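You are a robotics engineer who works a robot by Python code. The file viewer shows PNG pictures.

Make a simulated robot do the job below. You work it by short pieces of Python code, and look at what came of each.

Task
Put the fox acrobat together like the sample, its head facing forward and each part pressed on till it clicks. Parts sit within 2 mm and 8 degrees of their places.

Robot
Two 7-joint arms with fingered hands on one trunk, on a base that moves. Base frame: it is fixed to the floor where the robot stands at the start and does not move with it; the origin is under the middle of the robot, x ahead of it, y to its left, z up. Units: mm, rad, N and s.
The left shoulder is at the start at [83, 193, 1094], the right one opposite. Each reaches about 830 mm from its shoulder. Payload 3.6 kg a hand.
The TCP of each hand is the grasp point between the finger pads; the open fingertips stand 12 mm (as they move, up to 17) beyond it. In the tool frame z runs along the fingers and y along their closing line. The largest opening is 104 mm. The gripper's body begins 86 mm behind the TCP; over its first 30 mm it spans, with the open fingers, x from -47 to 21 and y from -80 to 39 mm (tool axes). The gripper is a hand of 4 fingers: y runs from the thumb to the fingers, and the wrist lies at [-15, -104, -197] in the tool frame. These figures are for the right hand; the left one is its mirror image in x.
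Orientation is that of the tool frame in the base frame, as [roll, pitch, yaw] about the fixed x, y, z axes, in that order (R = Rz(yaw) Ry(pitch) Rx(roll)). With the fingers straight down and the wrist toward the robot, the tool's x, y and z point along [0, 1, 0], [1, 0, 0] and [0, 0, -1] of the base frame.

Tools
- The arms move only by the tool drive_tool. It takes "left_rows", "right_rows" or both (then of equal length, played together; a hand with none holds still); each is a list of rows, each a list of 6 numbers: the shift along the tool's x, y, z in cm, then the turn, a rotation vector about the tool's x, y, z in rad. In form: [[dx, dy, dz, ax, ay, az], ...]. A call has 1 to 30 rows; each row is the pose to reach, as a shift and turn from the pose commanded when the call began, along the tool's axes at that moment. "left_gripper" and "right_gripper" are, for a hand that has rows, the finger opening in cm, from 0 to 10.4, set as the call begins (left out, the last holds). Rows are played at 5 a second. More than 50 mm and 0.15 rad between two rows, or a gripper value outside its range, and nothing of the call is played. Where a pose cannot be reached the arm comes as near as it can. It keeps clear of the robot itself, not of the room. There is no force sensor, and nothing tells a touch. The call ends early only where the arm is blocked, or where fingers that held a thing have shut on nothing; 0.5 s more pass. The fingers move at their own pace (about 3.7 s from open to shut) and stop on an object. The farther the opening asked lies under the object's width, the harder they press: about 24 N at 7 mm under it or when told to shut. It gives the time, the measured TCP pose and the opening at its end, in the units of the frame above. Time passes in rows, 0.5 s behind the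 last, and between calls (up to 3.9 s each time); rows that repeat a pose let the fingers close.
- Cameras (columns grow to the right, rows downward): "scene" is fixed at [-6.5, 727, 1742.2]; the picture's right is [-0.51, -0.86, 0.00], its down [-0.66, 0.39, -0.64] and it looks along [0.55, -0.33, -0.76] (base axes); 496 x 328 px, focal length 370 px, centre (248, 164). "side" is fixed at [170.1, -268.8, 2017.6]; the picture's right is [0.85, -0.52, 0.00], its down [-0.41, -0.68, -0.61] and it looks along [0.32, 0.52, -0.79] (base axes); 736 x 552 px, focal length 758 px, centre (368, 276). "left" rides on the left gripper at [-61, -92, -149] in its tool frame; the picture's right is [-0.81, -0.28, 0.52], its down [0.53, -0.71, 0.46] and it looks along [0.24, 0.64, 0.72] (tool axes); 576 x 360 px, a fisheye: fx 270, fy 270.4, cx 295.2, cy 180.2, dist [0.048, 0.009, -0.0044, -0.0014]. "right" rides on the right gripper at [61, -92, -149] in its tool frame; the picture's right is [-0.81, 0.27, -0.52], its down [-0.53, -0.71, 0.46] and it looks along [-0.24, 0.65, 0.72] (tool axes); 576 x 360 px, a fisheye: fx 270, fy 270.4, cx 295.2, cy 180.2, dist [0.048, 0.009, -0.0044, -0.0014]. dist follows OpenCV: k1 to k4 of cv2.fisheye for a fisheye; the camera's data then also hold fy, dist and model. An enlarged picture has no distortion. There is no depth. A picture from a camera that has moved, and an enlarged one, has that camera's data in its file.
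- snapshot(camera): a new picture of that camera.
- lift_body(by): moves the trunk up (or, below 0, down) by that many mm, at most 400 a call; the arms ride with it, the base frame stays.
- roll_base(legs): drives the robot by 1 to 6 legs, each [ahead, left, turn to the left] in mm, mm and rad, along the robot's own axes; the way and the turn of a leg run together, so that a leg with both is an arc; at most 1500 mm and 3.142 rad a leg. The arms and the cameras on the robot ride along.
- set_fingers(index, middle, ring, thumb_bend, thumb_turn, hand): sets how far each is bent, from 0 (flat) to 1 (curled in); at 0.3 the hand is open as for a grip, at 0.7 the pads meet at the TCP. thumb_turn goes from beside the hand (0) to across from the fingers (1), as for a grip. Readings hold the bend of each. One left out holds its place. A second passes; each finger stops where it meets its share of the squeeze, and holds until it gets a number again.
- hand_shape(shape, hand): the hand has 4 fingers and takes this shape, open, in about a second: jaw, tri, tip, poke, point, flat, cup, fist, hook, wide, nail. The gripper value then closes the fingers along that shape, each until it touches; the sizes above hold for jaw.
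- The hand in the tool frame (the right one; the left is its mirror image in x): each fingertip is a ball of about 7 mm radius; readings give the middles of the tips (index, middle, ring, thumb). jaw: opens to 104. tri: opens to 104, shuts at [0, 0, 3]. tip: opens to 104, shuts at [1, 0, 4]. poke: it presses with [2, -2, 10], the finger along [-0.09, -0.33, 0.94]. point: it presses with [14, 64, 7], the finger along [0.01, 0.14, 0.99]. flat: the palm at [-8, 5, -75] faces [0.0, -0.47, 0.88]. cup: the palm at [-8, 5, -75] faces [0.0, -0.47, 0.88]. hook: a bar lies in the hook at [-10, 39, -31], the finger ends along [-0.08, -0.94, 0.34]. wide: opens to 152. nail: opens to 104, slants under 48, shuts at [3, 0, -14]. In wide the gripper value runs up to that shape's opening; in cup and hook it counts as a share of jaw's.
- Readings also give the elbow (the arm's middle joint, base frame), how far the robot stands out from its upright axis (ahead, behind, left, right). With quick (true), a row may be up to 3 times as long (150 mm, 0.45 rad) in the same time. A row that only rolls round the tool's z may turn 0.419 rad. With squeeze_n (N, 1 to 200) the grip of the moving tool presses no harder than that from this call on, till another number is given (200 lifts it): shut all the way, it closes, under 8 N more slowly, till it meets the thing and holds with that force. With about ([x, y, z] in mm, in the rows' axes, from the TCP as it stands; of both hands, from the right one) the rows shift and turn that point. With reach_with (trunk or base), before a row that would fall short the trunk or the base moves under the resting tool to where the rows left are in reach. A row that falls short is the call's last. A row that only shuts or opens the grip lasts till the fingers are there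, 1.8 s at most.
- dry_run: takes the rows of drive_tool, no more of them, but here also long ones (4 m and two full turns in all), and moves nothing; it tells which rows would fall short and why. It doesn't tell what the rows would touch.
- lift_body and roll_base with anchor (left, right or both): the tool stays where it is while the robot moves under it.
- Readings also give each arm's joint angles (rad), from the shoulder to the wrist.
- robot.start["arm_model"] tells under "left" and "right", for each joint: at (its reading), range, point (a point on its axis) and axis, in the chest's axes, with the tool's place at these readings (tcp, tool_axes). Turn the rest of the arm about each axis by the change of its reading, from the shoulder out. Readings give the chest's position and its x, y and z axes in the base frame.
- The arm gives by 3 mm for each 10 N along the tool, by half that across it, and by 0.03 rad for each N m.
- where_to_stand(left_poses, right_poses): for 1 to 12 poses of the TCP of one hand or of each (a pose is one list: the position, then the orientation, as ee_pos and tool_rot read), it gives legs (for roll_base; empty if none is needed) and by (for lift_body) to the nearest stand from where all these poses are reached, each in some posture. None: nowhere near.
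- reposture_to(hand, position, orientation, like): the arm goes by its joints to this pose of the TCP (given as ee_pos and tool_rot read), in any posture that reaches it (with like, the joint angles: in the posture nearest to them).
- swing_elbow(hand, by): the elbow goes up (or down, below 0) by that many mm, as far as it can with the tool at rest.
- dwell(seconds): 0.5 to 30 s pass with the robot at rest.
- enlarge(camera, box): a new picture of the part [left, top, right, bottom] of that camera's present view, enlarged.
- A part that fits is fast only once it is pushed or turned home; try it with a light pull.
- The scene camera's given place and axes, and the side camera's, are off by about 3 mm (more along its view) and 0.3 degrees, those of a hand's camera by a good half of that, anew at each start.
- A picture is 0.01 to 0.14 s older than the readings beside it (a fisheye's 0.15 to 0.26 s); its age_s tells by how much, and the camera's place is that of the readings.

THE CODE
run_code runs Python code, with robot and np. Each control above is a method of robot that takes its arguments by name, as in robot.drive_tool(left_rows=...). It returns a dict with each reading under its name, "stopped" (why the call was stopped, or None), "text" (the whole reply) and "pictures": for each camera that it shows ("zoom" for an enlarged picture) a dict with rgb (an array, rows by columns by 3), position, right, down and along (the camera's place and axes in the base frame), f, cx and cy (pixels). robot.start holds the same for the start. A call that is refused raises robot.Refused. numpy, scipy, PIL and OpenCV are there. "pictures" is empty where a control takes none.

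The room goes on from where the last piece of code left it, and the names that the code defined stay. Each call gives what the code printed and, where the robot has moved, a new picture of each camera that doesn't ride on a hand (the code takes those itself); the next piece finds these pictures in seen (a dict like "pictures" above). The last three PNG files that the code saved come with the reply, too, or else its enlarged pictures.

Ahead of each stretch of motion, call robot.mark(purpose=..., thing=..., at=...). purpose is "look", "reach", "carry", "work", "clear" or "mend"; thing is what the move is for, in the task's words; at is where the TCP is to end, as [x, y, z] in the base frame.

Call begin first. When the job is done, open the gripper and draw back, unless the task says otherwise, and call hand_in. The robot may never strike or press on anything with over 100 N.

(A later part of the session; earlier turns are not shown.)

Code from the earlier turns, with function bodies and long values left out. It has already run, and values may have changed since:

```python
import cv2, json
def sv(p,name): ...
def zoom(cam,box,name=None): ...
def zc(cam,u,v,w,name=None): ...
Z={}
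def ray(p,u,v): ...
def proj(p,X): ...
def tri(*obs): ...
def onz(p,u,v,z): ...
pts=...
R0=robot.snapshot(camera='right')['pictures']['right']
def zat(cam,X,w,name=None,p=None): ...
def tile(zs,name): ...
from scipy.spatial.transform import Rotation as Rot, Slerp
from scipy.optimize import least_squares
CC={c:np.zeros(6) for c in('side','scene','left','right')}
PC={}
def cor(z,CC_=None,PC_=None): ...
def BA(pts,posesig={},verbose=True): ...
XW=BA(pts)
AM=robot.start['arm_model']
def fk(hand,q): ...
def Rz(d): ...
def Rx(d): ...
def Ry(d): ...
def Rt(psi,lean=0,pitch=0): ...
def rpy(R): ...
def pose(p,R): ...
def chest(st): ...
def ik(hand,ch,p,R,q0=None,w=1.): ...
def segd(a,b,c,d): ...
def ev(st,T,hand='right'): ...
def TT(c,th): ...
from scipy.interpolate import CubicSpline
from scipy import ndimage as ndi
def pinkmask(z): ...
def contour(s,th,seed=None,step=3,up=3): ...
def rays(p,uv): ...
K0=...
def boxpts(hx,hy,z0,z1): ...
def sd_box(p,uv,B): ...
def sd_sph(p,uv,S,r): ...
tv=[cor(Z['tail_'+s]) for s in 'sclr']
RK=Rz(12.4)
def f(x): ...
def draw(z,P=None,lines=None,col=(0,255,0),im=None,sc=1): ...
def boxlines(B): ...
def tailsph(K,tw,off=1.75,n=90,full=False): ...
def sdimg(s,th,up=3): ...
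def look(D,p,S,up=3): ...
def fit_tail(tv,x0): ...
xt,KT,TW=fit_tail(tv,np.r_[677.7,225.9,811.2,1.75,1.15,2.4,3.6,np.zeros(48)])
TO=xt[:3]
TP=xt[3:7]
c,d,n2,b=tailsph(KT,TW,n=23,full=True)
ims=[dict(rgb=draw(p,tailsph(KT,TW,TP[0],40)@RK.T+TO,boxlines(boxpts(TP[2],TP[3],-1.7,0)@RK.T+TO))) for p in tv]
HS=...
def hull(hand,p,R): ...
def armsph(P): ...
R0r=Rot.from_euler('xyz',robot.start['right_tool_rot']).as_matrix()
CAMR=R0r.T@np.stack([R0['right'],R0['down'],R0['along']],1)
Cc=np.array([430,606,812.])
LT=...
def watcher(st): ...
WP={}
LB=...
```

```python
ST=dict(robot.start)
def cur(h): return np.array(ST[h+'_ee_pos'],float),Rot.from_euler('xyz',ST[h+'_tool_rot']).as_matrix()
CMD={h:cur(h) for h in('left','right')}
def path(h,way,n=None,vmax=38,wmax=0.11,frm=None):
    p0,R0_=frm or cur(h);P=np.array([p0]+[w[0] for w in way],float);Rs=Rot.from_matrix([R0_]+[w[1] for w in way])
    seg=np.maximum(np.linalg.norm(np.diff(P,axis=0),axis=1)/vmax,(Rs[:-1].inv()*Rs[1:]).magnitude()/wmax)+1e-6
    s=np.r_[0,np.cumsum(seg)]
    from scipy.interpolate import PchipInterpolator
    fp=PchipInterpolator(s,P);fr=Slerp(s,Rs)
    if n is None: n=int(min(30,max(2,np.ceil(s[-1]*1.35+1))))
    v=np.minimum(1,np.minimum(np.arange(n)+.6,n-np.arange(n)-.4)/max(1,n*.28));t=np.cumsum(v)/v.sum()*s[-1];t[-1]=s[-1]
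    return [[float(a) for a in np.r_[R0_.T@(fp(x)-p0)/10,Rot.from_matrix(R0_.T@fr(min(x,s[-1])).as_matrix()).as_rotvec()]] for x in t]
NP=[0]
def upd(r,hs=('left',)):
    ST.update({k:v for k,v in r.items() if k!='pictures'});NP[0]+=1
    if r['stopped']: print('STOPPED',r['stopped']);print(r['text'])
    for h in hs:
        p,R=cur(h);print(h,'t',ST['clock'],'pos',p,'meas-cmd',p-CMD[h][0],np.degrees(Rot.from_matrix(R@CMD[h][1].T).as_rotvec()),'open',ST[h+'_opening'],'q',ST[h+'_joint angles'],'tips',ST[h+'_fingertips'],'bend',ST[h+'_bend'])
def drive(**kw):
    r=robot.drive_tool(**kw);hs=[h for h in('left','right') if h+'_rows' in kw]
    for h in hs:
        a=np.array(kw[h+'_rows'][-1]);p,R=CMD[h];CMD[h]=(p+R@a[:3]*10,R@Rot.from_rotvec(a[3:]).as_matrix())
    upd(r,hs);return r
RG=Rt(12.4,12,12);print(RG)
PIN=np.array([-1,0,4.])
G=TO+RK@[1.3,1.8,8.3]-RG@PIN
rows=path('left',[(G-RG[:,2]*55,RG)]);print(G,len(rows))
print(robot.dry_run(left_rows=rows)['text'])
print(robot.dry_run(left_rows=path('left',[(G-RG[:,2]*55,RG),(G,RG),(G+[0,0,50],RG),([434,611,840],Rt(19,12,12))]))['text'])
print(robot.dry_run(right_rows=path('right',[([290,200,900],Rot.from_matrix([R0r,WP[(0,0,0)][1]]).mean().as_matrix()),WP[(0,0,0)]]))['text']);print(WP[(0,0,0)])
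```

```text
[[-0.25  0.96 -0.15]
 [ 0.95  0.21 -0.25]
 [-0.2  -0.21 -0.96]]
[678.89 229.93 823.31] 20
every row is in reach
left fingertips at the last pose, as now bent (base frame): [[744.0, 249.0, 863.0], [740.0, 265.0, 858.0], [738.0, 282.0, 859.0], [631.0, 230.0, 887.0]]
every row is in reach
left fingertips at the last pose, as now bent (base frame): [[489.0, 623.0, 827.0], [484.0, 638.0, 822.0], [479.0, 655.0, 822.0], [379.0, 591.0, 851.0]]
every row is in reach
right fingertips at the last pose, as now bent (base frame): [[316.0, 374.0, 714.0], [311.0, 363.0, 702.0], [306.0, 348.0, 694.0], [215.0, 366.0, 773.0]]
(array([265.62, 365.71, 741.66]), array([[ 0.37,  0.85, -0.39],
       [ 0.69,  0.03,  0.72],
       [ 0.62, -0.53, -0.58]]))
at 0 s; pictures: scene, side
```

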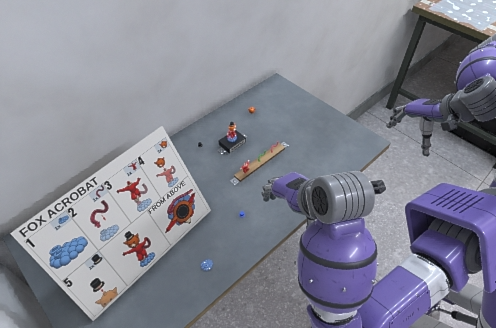

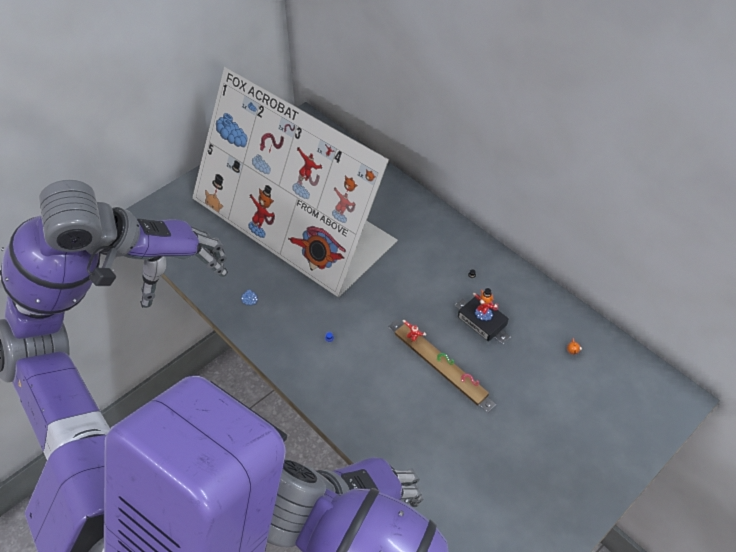

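```python
H1=G-RG[:,2]*55
robot.mark(purpose='reach',thing='pink tail',at=[float(v) for v in G])
upd(robot.hand_shape(shape='tip',hand='left'))
drive(left_rows=path('left',[([630,262,945],Rt(10,10,10)),(H1,RG)]),left_gripper=2.0)
def snap(cam):
    p=robot.snapshot(camera=cam)['pictures'][cam];p['cam']=cam;p['pose']=None if cam in('side','scene') else cam+str(NP[0]);return p
def shot(key,cam,X,mm,name=None):
    p=snap(cam);w=mm*p['f']/np.linalg.norm(np.array(X)-p['position'])
    z=zat(cam,X,w,name,p=cor(p));z['cam']=cam;z['pose']=p['pose'];z['L']=cur('left');Z[key]=z;return z
sv(snap('left'),'a.png')
tile([shot('h1_s','side',H1-[0,0,10],200),shot('h1_r','right',H1-[0,0,10],160)],'b.png')
tile([shot('tail_l1','left',[680,215,825],75),shot('h1_l','left',H1,70)],'c.png')
print(cur('right'),ST['chest position'])
```

```text
left t 0.9 pos [ 290.9  444.9 1120.8] meas-cmd [0. 0. 0.] [0. 0. 0.] open 103.4 q [-0.01, 1.349, 1.698, 2.046, 1.723, -2.011, 0.281] tips [[-1.2, 57.6, 3.2], [8.9, -3.1, -42.5], [24.8, -8.4, -50.9], [-0.5, -59.2, 2.6]] bend [0.31, 0.9, 0.93, 0.3, 0.97]
left t 5.2 pos [688.5 243.4 876.1] meas-cmd [ 1.14 -0.1   0.17] [ 0.05  0.22 -0.41] open 17.9 q [-0.855, 2.459, 1.257, 1.112, 1.642, -0.962, 0.747] tips [[-0.4, 17.1, 3.8], [9.6, -4.2, -47.2], [25.0, -7.4, -54.4], [0.3, -17.2, 2.6]] bend [0.62, 0.93, 0.95, 0.63, 1.0]
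(array([ 354.1,   35. , 1063.7]), array([[-0.,  1., -0.],
       [ 1.,  0., -0.],
       [-0., -0., -1.]])) [65.7, -0.1, 1105.9]
at 5 s; pictures: scene, side, a.png, b.png, c.png
```

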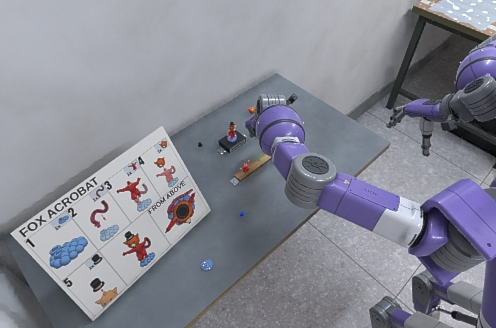

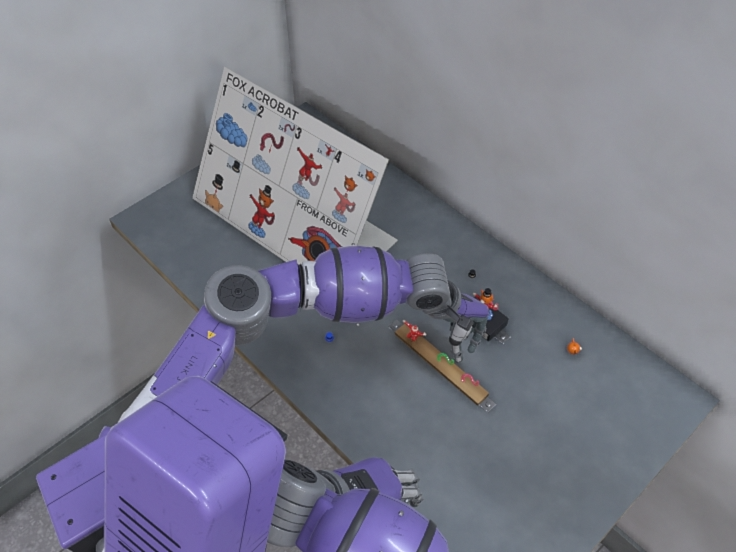

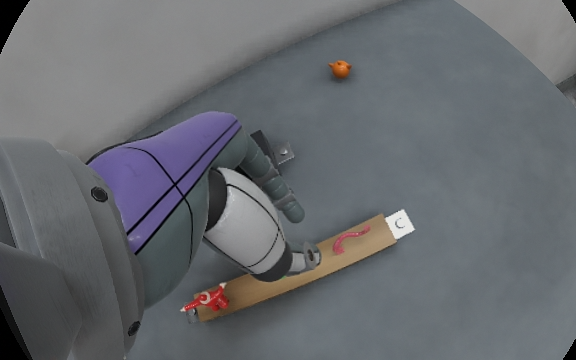

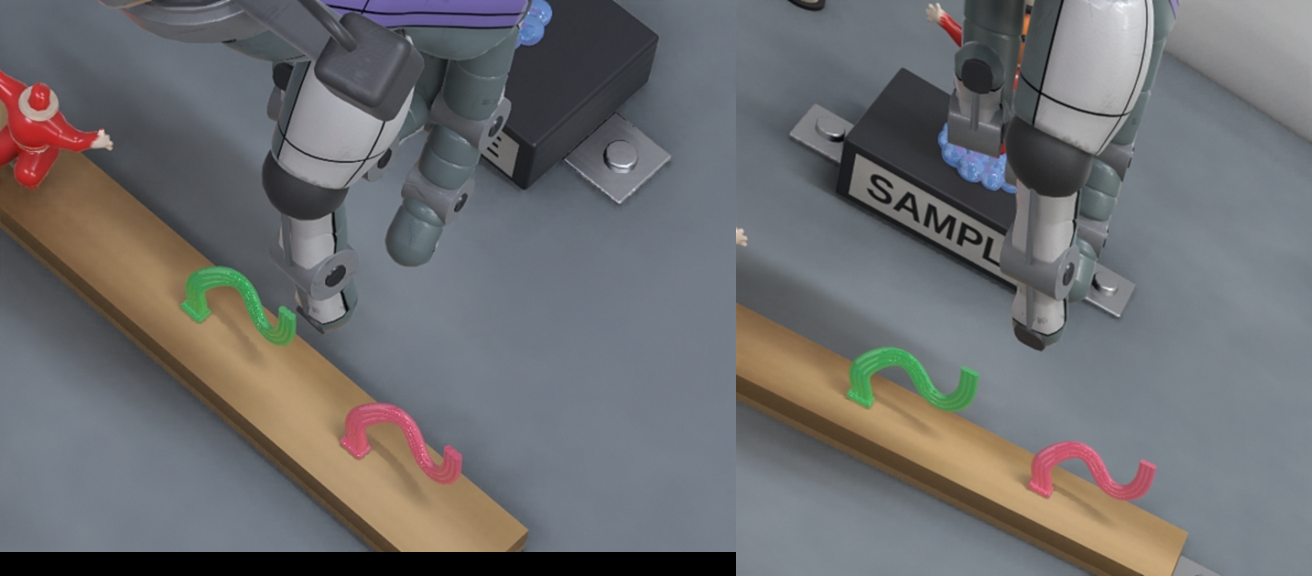

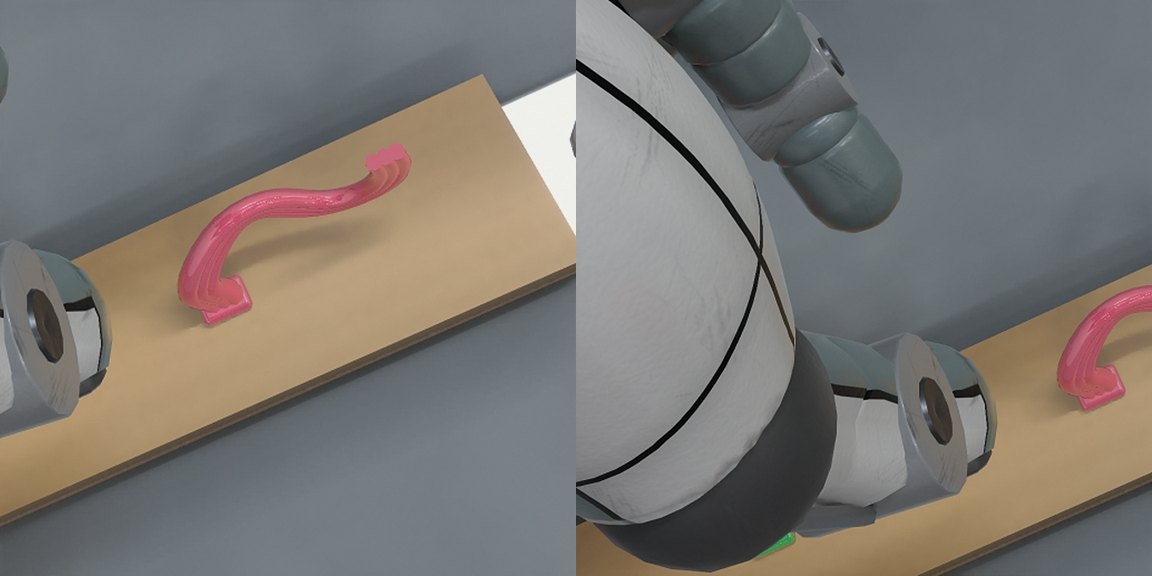

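```python
def circ(z,X,r):
    d=np.array(X)-z['position'];d/=np.linalg.norm(d);a=np.cross(d,[.1,.2,1]);a/=np.linalg.norm(a);b=np.cross(d,a)
    t=np.linspace(0,2*np.pi,50)[:,None];return X+r*(a*np.cos(t)+b*np.sin(t))
def tipsW():
    p,R=cur('left');return np.array(ST['left_fingertips'])@R.T+p
tp=tipsW()
shot('h1_s2','side',H1,70);shot('h1_r2','right',H1,60)
tile([dict(rgb=draw(cor(Z[k]),tp[[0,3]],[circ(cor(Z[k]),t,7.3) for t in tp[[0,3]]])) for k in('h1_s2','h1_r2','h1_l')],'a.png')
shot('head_l1','left',[895,175,812],60);shot('body_l1','left',[648,355,830],90)
tile([dict(rgb=draw(cor(Z[k]),np.array(list(XW.values())))) for k in('head_l1','body_l1','tail_l1')],'b.png')
tile([dict(rgb=draw(cor(Z[k]),np.array(list(XW.values())))) for k in('head_l','head_r')],'c.png')
```

```text
at 5 s; pictures: a.png, b.png, c.png
```

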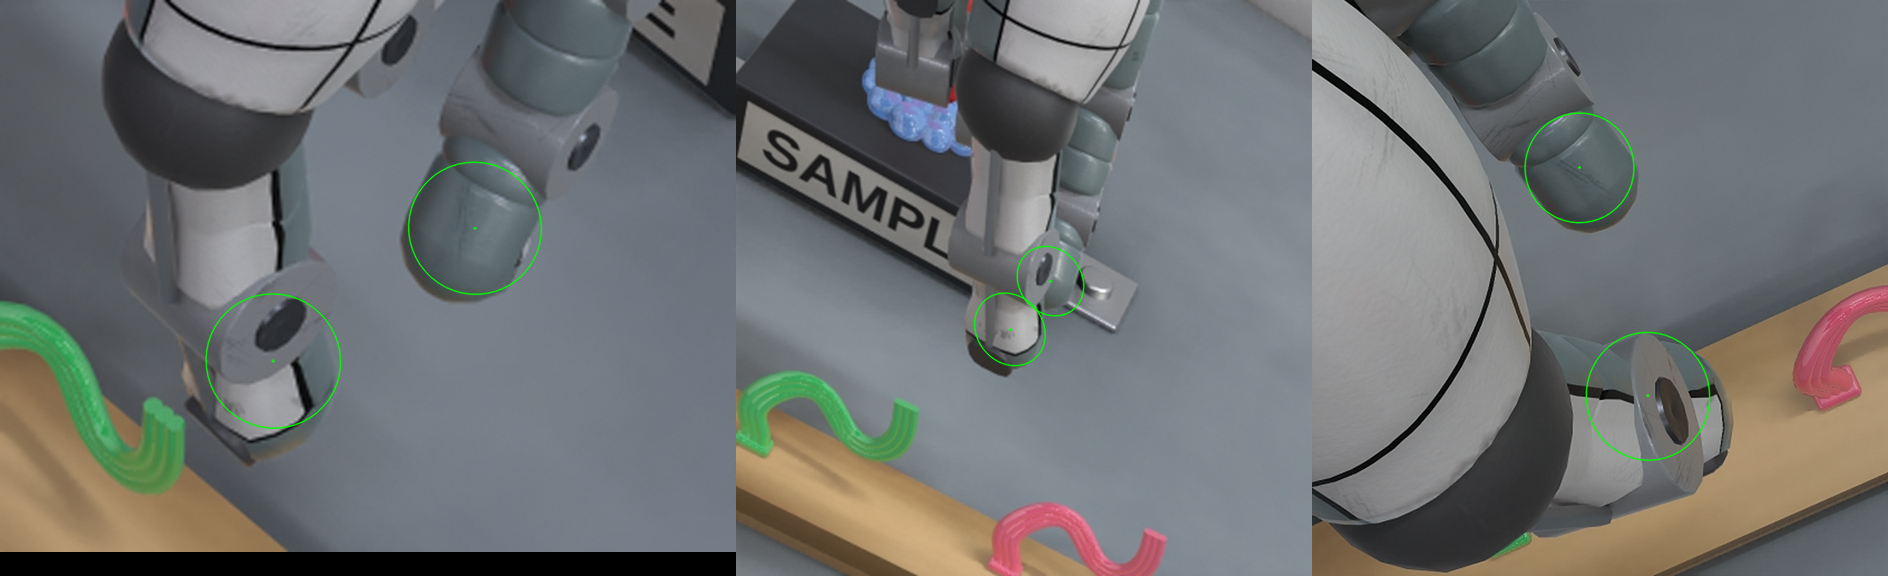

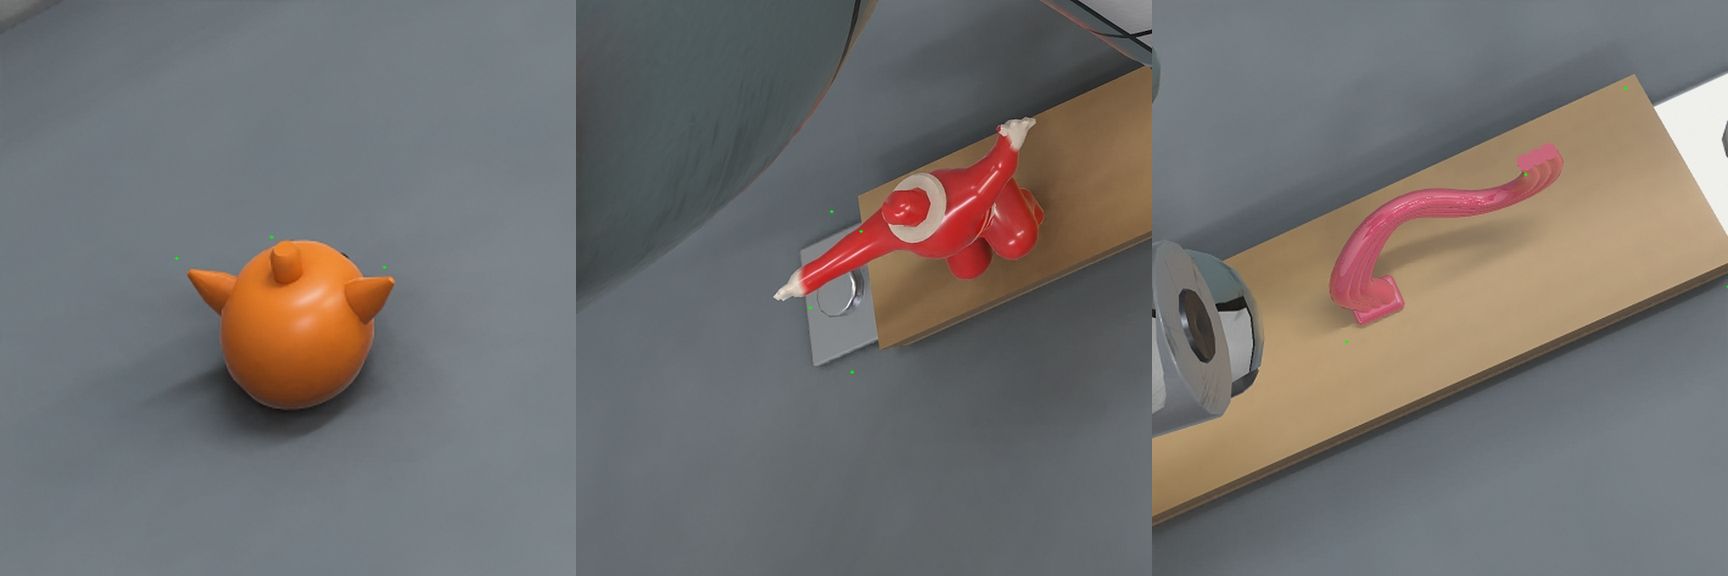

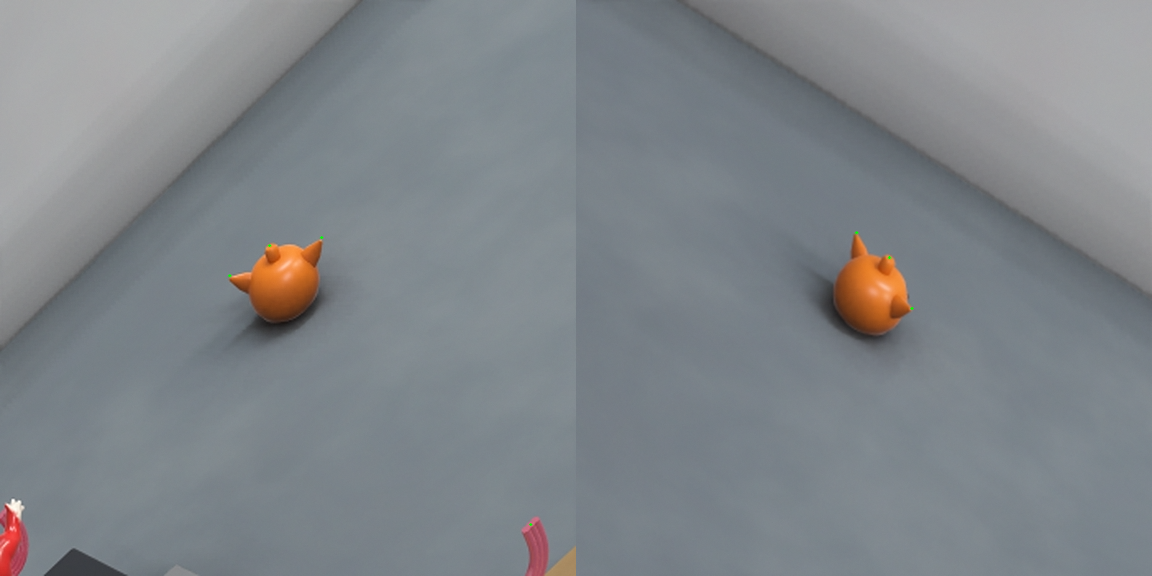

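```python
pts['headpeg']+=[('head_l1',285,247),('head_l',270,247),('head_r',888-576,259)]
pts['ear1']+=[('head_l1',189,272),('head_l',230,277),('head_r',857-576,233)]
pts['ear2']+=[('head_l1',394,279),('head_l',322,239),('head_r',912-576,310)]
pts['neck']+=[('body_l1',892-576,210)];pts['rk1']+=[('body_l1',880-576,349)];pts['rk2']+=[('body_l1',858-576,196)]
pts['tailtip']+=[('tail_l1',385,156)];pts['rk3']+=[('tail_l1',483,74)];pts['tailcorner']+=[('tail_l1',206,323)]
pts['thd']=[('h1_s2',280,325),('h1_r2',309,267),('h1_l',360,411)]
pts['ixd']=[('h1_s2',585,143),('h1_l',255,56)]
pts['ixb']=[('h1_s2',463,240),('h1_l',278,185)]
XW=BA(pts)
p,R=cur('left')
for k in('thd','ixd','ixb'): print(k,R.T@(XW[k]-p))
tile([dict(rgb=draw(cor(Z[k]),tp[[0,3]],[circ(cor(Z[k]),t,7.3) for t in tp[[0,3]]])) for k in('h1_s2','h1_r2','h1_l')],'a.png')
```

```text
rms 1.0100616597769763 4.818955119426505
{'side': array([-5.03, -3.22, -0.59, -3.47,  6.2 , -1.62]), 'scene': array([-0.79, -3.1 , -1.24,  0.31, -0.75,  3.56]), 'left': array([ 0.39, -0.43,  0.39, -4.82, -2.69,  3.  ]), 'right': array([ 1.65,  1.97,  1.35, -1.85, -0.6 , -1.65])}
{'left0': array([ 0.22,  0.14,  0.14, -0.67,  1.78, -0.23]), 'left2': array([-0.2 , -0.16, -0.13, -0.32, -2.34,  0.85]), 'right0': array([ 0.21, -0.14, -0.04,  0.94,  0.45,  0.41]), 'right2': array([-0.14,  0.23,  0.06, -1.32, -0.58, -0.75])}
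sockT [436.36 610.15 802.5 ]
sockB [428.74 604.   802.49]
neck [653.72 345.37 848.47]
tailtip [689.62 197.13 834.63]
tailcorner [677.78 227.67 805.78]
headpeg [899.97 173.24 816.95]
ear1 [907.6  186.74 811.87]
ear2 [892.25 159.27 812.05]
hattop [844.8  418.23 804.62]
shat [790.92 316.04 897.54]
snose [776.25 312.94 872.62]
sear1 [788.36 331.27 884.33]
sear2 [795.03 300.93 884.  ]
bolt1 [644.15 394.07 797.4 ]
bolt2 [694.4  164.05 797.6 ]
rk1 [631.62 378.54 804.18]
rk2 [661.07 385.17 803.9 ]
rk3 [706.03 179.14 803.56]
rk4 [676.01 173.27 803.63]
rk4b [676.55 172.8  794.66]
thd [666.73 233.22 895.59]
ixd [721.7  245.33 869.12]
ixb [706.31 246.95 859.27]
thd [ -8.22 -27.   -12.68]
ixd [-4.94 33.61  0.91]
ixb [ 2.37 21.3  12.39]
at 5 s; pictures: a.png
```

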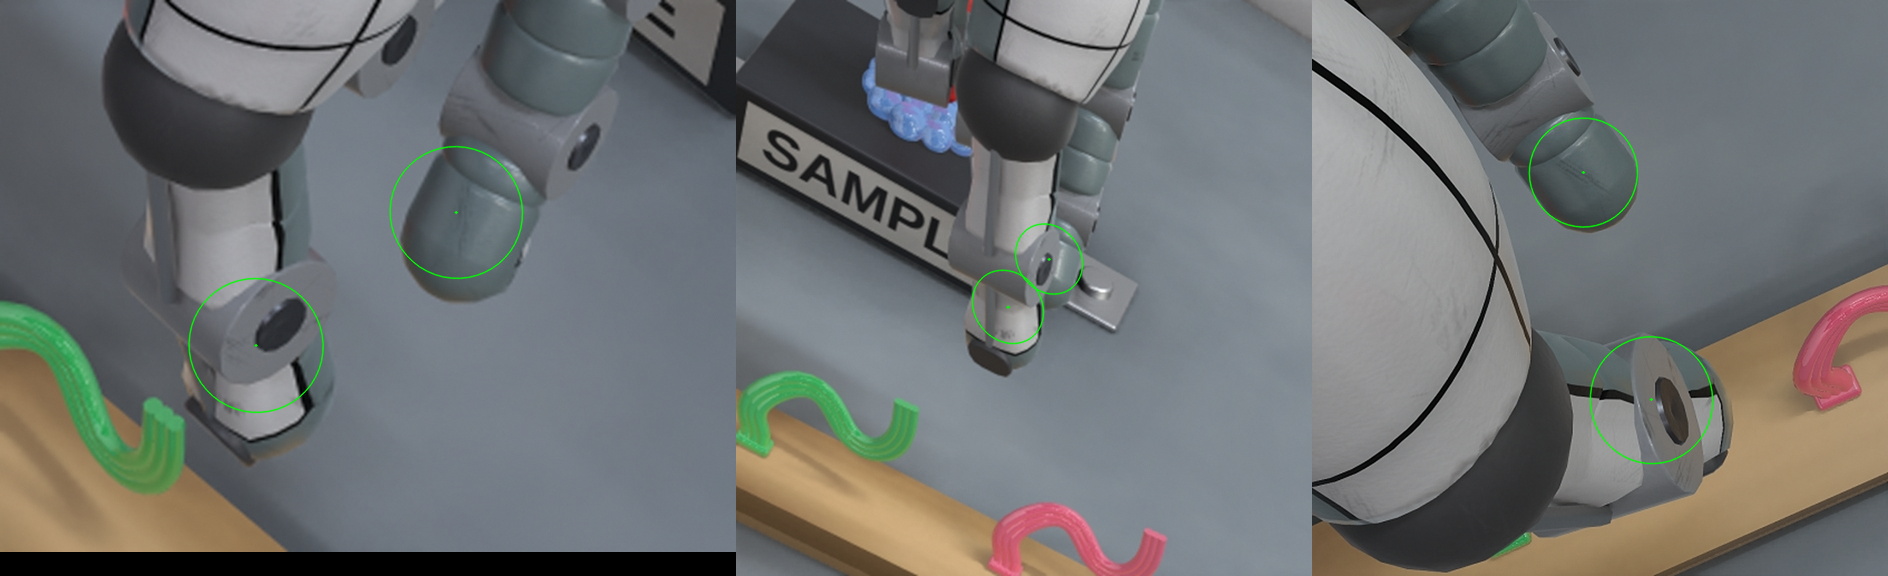

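```python
for k,z in Z.items():
    if z['pose']=='right2': z['pose']='right0'
class DD(dict):
    def get(s,k,d=None): return dict.get(s,k,np.array([2.,2,2,6,6,6]))
PC.clear()
XW=BA(pts,DD())
def truetool(z):
    # true tool pose from a left-camera picture
    a=cor(z,CC,{});b=cor(z);Ma=np.stack([a['right'],a['down'],a['along']],1);Mb=np.stack([b['right'],b['down'],b['along']],1)
    D=Mb@np.linalg.inv(Ma);p,R=z['L'];return b['position']+D@(p-a['position']),D@R
p,R=truetool(Z['h1_l']);print(p-cur('left')[0])
for k in('thd','ixd','ixb'): print(k,R.T@(XW[k]-p))
tp=np.array(ST['left_fingertips'])@R.T+p
tile([dict(rgb=draw(cor(Z[k]),tp[[0,3]],[circ(cor(Z[k]),t,7.3) for t in tp[[0,3]]])) for k in('h1_s2','h1_r2','h1_l')],'a.png')
```

```text
rms 0.937368914195045 4.723028856133055
{'side': array([-3.1 , -3.01,  1.49, -2.55,  3.49, -3.13]), 'scene': array([-0.23, -2.54, -1.1 , -0.52, -2.82,  1.99]), 'left': array([ 0.17,  0.59,  1.26, -0.99, -1.92,  0.61]), 'right': array([ 0.8 ,  0.78,  1.51,  0.28, -0.67, -0.25])}
{'left0': array([-0.14,  0.85,  1.11, -4.67,  0.19,  0.24]), 'left2': array([  0.51,   0.41,  -0.07,  -2.66, -14.51,   4.26]), 'right0': array([ 1.69,  1.65,  1.25,  2.12, -4.97, -1.87])}
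sockT [435.19 611.93 802.72]
sockB [427.6  605.77 802.7 ]
neck [653.09 347.82 848.19]
tailtip [689.29 199.72 834.19]
tailcorner [677.51 230.34 805.32]
headpeg [899.55 176.59 816.5 ]
ear1 [907.13 190.13 811.52]
ear2 [891.88 162.66 811.5 ]
hattop [843.8  421.24 804.44]
shat [790.35 318.86 897.11]
snose [775.67 315.75 872.23]
sear1 [787.71 334.09 883.98]
sear2 [794.48 303.79 883.57]
bolt1 [643.24 396.48 797.48]
bolt2 [694.52 166.75 796.85]
rk1 [630.88 381.02 804.19]
rk2 [660.28 387.8  803.97]
rk3 [705.81 182.   803.04]
rk4 [676.2  175.88 802.8 ]
rk4b [676.69 175.44 793.88]
thd [665.39 234.31 898.35]
ixd [719.83 246.77 871.53]
ixb [704.82 248.53 861.34]
[-0.53  2.36  0.42]
thd [ -9.35 -28.51 -14.73]
ixd [-6.04 31.69 -0.5 ]
ixb [ 1.28 19.85 11.26]
at 5 s; pictures: a.png
```

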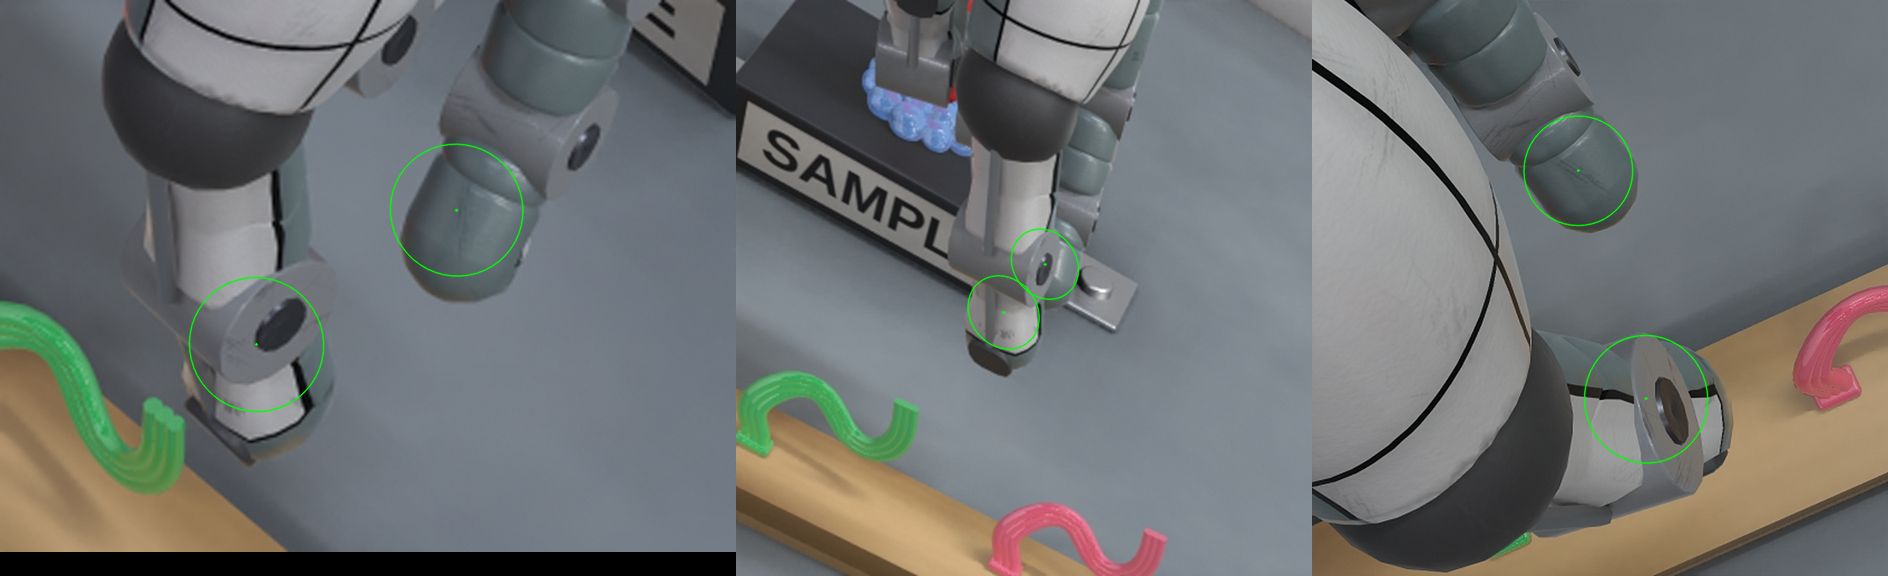

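```python
def resid(th=2.5):
    for k in pts:
        for n,u,v in pts[k]:
            e=proj(cor(Z[n]),XW[k])-[u,v]
            if np.abs(e).max()>th: print('  res',k,n,e)
resid()
for k in('h1_l','tail_l1','body_l1','head_l1','h1_r2','tail_r'): print(k,{a:b for a,b in Z[k].items() if a not in('rgb','L')})
CC={c:np.zeros(7) for c in('side','scene','left','right')};PC={}
def cor(z,CC_=None,PC_=None):
    CC_=CC if CC_ is None else CC_;PC_=PC if PC_ is None else PC_
    c=CC_[z['cam']];d=c[:6]+PC_.get(z['pose'],0)
    M=np.stack([z['right'],z['down'],z['along']],1)
    M2=M@cv2.Rodrigues(d[3:]/1000)[0]
    q=dict(z);q.update(position=z['position']+M@d[:3],right=M2[:,0],down=M2[:,1],along=M2[:,2],f=z['f']*(1+c[6]/1000));return q
def BA(pts,ps=(.4,1.2),fs=10,toolpts={},verbose=True):
    names=list(pts);cams=list(CC);poses=sorted({Z[o[0]]['pose'] for v in pts.values() for o in v}-{None})
    X0=[tri(*[(cor(Z[n]),u,v) for n,u,v in pts[k]])[0] for k in names]
    x0=np.concatenate([np.concatenate([CC[c] for c in cams]),np.zeros(6*len(poses)),np.ravel(X0)])
    def un(x):
        return {c:x[7*i:7*i+7] for i,c in enumerate(cams)},{p:x[28+6*i:34+6*i] for i,p in enumerate(poses)},dict(zip(names,x[28+6*len(poses):].reshape(-1,3)))
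    def f(x):
        cc,pc,X=un(x);r=[];cz={}
        for k in names:
            for n,u,v in pts[k]:
                if n not in cz: cz[n]=cor(Z[n],cc,pc)
                r+=list((proj(cz[n],X[k])-[u,v])/(2. if Z[n]['pose'] is None else 1.2))
        for c in cams: r+=list(cc[c][:6]/(np.array([2.5,2.5,4,4,4,4])*(1 if c in('side','scene') else .55)))+[cc[c][6]/fs]
        for p in poses: r+=list(pc[p]/np.repeat(ps,3))
        return np.array(r)
    s=least_squares(f,x0,loss='soft_l1',f_scale=1.5);cc,pc,X=un(s.x);CC.update(cc);PC.update(pc)
    print('rms',np.sqrt(np.mean(s.fun**2)),np.abs(s.fun).max());print(cc);print(pc)
    if verbose:
        for k in names: print(k,X[k])
    return X
XW=BA(pts);resid()
p,R=truetool(Z['h1_l']);print(p-cur('left')[0])
for k in('thd','ixd','ixb'): print(k,R.T@(XW[k]-p))
```

```text
res neck body_s [3.3  1.43]
  res tailtip tail_s [7.36 3.33]
  res tailtip tail_l1 [-3.04  3.24]
  res tailcorner tail_s [3.04 0.12]
  res rk3 tail_s [5.16 0.32]
  res rk3 tail_l1 [-1.69  2.64]
  res rk4b tail_c [-0.17 -3.66]
  res thd h1_s2 [-6.18 -6.47]
  res ixd h1_s2 [-2.67  1.76]
  res ixb h1_s2 [-9.45  1.39]
  res ixb h1_l [ 1.19 -4.12]
h1_l {'position': array([ 638.5,  202.1, 1051.3]), 'right': array([-0.14, -0.95, -0.27]), 'down': array([-0.89,  0.25, -0.39]), 'along': array([ 0.44,  0.18, -0.88]), 'f': 1459.9, 'cx': 273.4, 'cy': -4.2, 'age_s': 0.246, 'cam': 'left', 'pose': 'left2'}
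tail_l1 {'position': array([ 638.5,  202.1, 1051.3]), 'right': array([-0.14, -0.95, -0.27]), 'down': array([-0.89,  0.25, -0.39]), 'along': array([ 0.44,  0.18, -0.88]), 'f': 1593.2, 'cx': -49.5, 'cy': -127.9, 'age_s': 0.246, 'cam': 'left', 'pose': 'left2'}
body_l1 {'position': array([ 638.5,  202.1, 1051.3]), 'right': array([-0.14, -0.95, -0.27]), 'down': array([-0.89,  0.25, -0.39]), 'along': array([ 0.44,  0.18, -0.88]), 'f': 1221.6, 'cx': 788.2, 'cy': -374.1, 'age_s': 0.246, 'cam': 'left', 'pose': 'left2'}
head_l1 {'position': array([ 638.5,  202.1, 1051.3]), 'right': array([-0.14, -0.95, -0.27]), 'down': array([-0.89,  0.25, -0.39]), 'along': array([ 0.44,  0.18, -0.88]), 'f': 2148.7, 'cx': -89.3, 'cy': 1255.2, 'age_s': 0.246, 'cam': 'left', 'pose': 'left2'}
h1_r2 {'position': array([ 262.1,   98.6, 1213.9]), 'right': array([ 0.27, -0.81,  0.52]), 'down': array([-0.71, -0.53, -0.46]), 'along': array([ 0.65, -0.24, -0.72]), 'f': 2148.7, 'cx': 1077.5, 'cy': 1300.5, 'age_s': 0.196, 'cam': 'right', 'pose': 'right0'}
tail_r {'position': array([ 262. ,   98.6, 1214. ]), 'right': array([ 0.27, -0.81,  0.52]), 'down': array([-0.71, -0.53, -0.46]), 'along': array([ 0.65, -0.24, -0.72]), 'f': 2148.7, 'cx': 1046.0, 'cy': 1033.7, 'age_s': 0.205, 'cam': 'right', 'pose': 'right0'}
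rms 1.146780418778244 8.337218349539057
{'side': array([-1.79, -2.03,  0.84, -2.72,  3.69, -1.42, -2.01]), 'scene': array([-0.56, -3.34, -0.57, -0.46, -1.07,  3.05, -1.51]), 'left': array([ 0.08,  0.3 ,  0.43, -4.39, -1.35,  2.36,  1.29]), 'right': array([ 1.25,  2.05,  0.14, -0.45, -0.12, -1.2 ,  3.15])}
{'left0': array([ 0.19,  0.21,  0.18, -0.79,  1.55, -0.28]), 'left2': array([-0.18, -0.18, -0.16, -0.06, -3.03,  0.97]), 'right0': array([ 0.09,  0.13,  0.  , -0.13, -0.04, -0.34])}
sockT [435.6  610.64 802.38]
sockB [427.99 604.48 802.36]
neck [653.45 345.66 847.9 ]
tailtip [689.45 197.35 833.97]
tailcorner [677.57 227.88 805.18]
headpeg [900.12 173.48 816.14]
ear1 [907.75 187.01 811.05]
ear2 [892.38 159.5  811.22]
hattop [844.74 418.8  803.89]
shat [791.07 316.39 896.71]
snose [776.34 313.26 871.79]
sear1 [788.46 331.62 883.51]
sear2 [795.18 301.26 883.15]
bolt1 [643.86 394.31 796.87]
bolt2 [694.28 164.27 797.01]
rk1 [631.33 378.78 803.64]
rk2 [660.79 385.43 803.29]
rk3 [705.92 179.36 802.8 ]
rk4 [675.85 173.49 803.06]
rk4b [676.44 172.98 794.14]
thd [665.63 233.01 898.26]
ixd [722.12 246.02 867.19]
ixb [705.65 247.46 858.79]
  res tailtip tail_s [5.26 1.46]
  res tailtip tail_l1 [-1.81  2.68]
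  res rk3 tail_s [ 4.07 -0.18]
  res rk4b tail_c [ 0.09 -4.33]
  res thd h1_s2 [-13.54 -15.14]
  res ixd h1_s2 [-3.6  1.7]
  res ixb h1_s2 [-16.67   0.47]
[0.19 0.66 0.42]
thd [ -9.11 -28.87 -14.48]
ixd [-4.54 34.33  3.14]
ixb [ 2.57 20.64 13.45]
at 5 s; pictures: none, as the robot has not moved
```

```python
def cen(z):
    c=contour(pinkmask(z),50,step=1).mean(0);return (c-[z['cx'],z['cy']])/z['f']*1000
print(cen(Z['tail_l1']),cen(shot('tmp','left',[680,215,825],75)))
upd(robot.dwell(seconds=0.5))
print(cen(shot('tail_l2','left',[680,215,825],75)),Z['tail_l2']['position'],Z['tail_l2']['age_s'])
tile([Z['tail_l2'],shot('h2_s','side',H1,70),shot('h2_l','left',H1,70)],'a.png')
print([(Z[k]['cx'],Z[k]['cy'],Z[k]['f']) for k in('h1_s2','h2_s','h1_l','h2_l')])
```

```text
[209.7  221.34] [209.59 221.38]
left t 5.7 pos [688.5 243.5 876.4] meas-cmd [1.14 0.   0.47] [ 0.06  0.17 -0.34] open 17.9 q [-0.855, 2.457, 1.255, 1.114, 1.639, -0.96, 0.75] tips [[-0.4, 17.1, 3.8], [9.6, -4.2, -47.2], [25.0, -7.4, -54.4], [0.3, -17.2, 2.6]] bend [0.62, 0.93, 0.95, 0.63, 1.0]
[203.73 233.7 ] [ 637.9  201.6 1052.3] 0.222
[(-1190.4, -933.6, 12132.9), (-1172.8, -916.0, 12132.9), (273.4, -4.2, 1459.9), (278.0, -0.9, 1470.2)]
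at 6 s; pictures: scene, side, a.png
```

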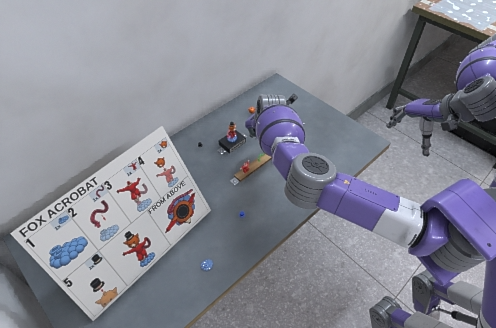

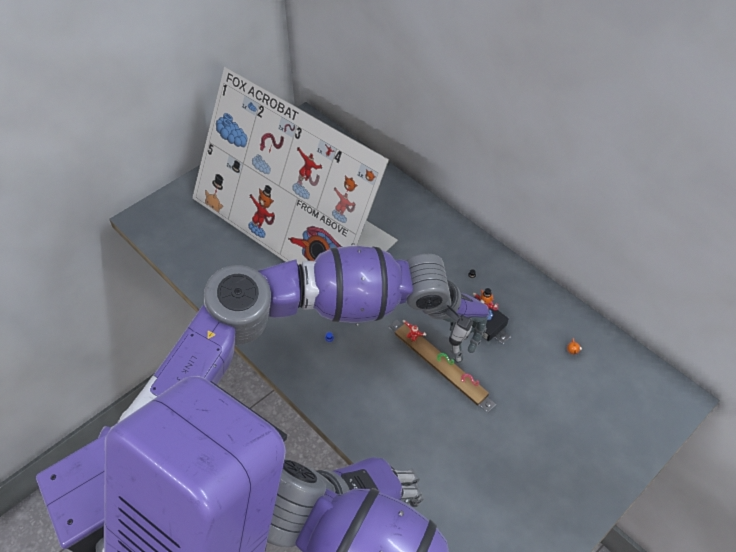

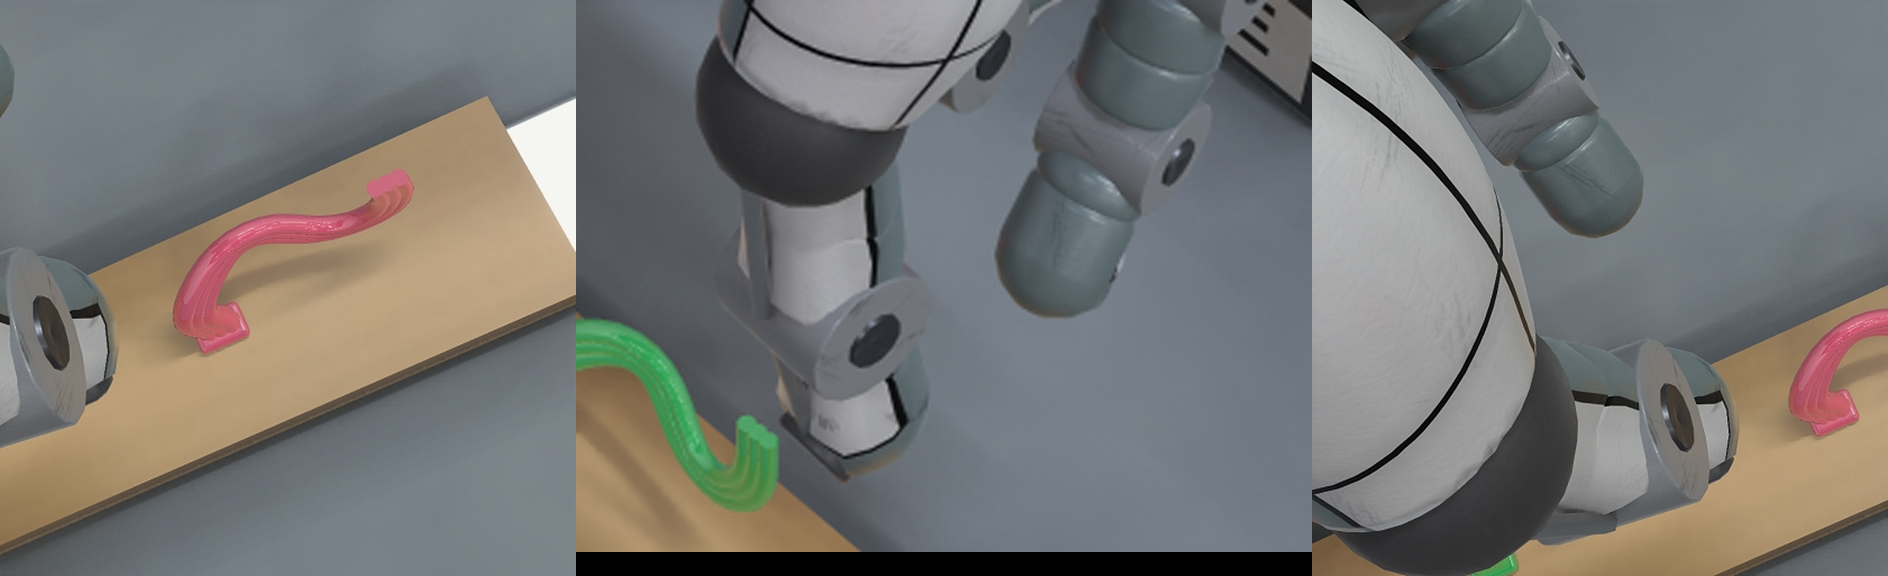

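```python
shot('head_l2','left',[895,175,812],60);shot('body_l2','left',[648,355,830],90);shot('h2_r','right',H1,60)['pose']='right0';shot('end_l2','left',[688,172,805],60)
tile([Z['head_l2'],Z['body_l2']],'a.png');tile([Z['h2_r'],Z['end_l2']],'b.png')
```

```text
at 6 s; pictures: a.png, b.png
```

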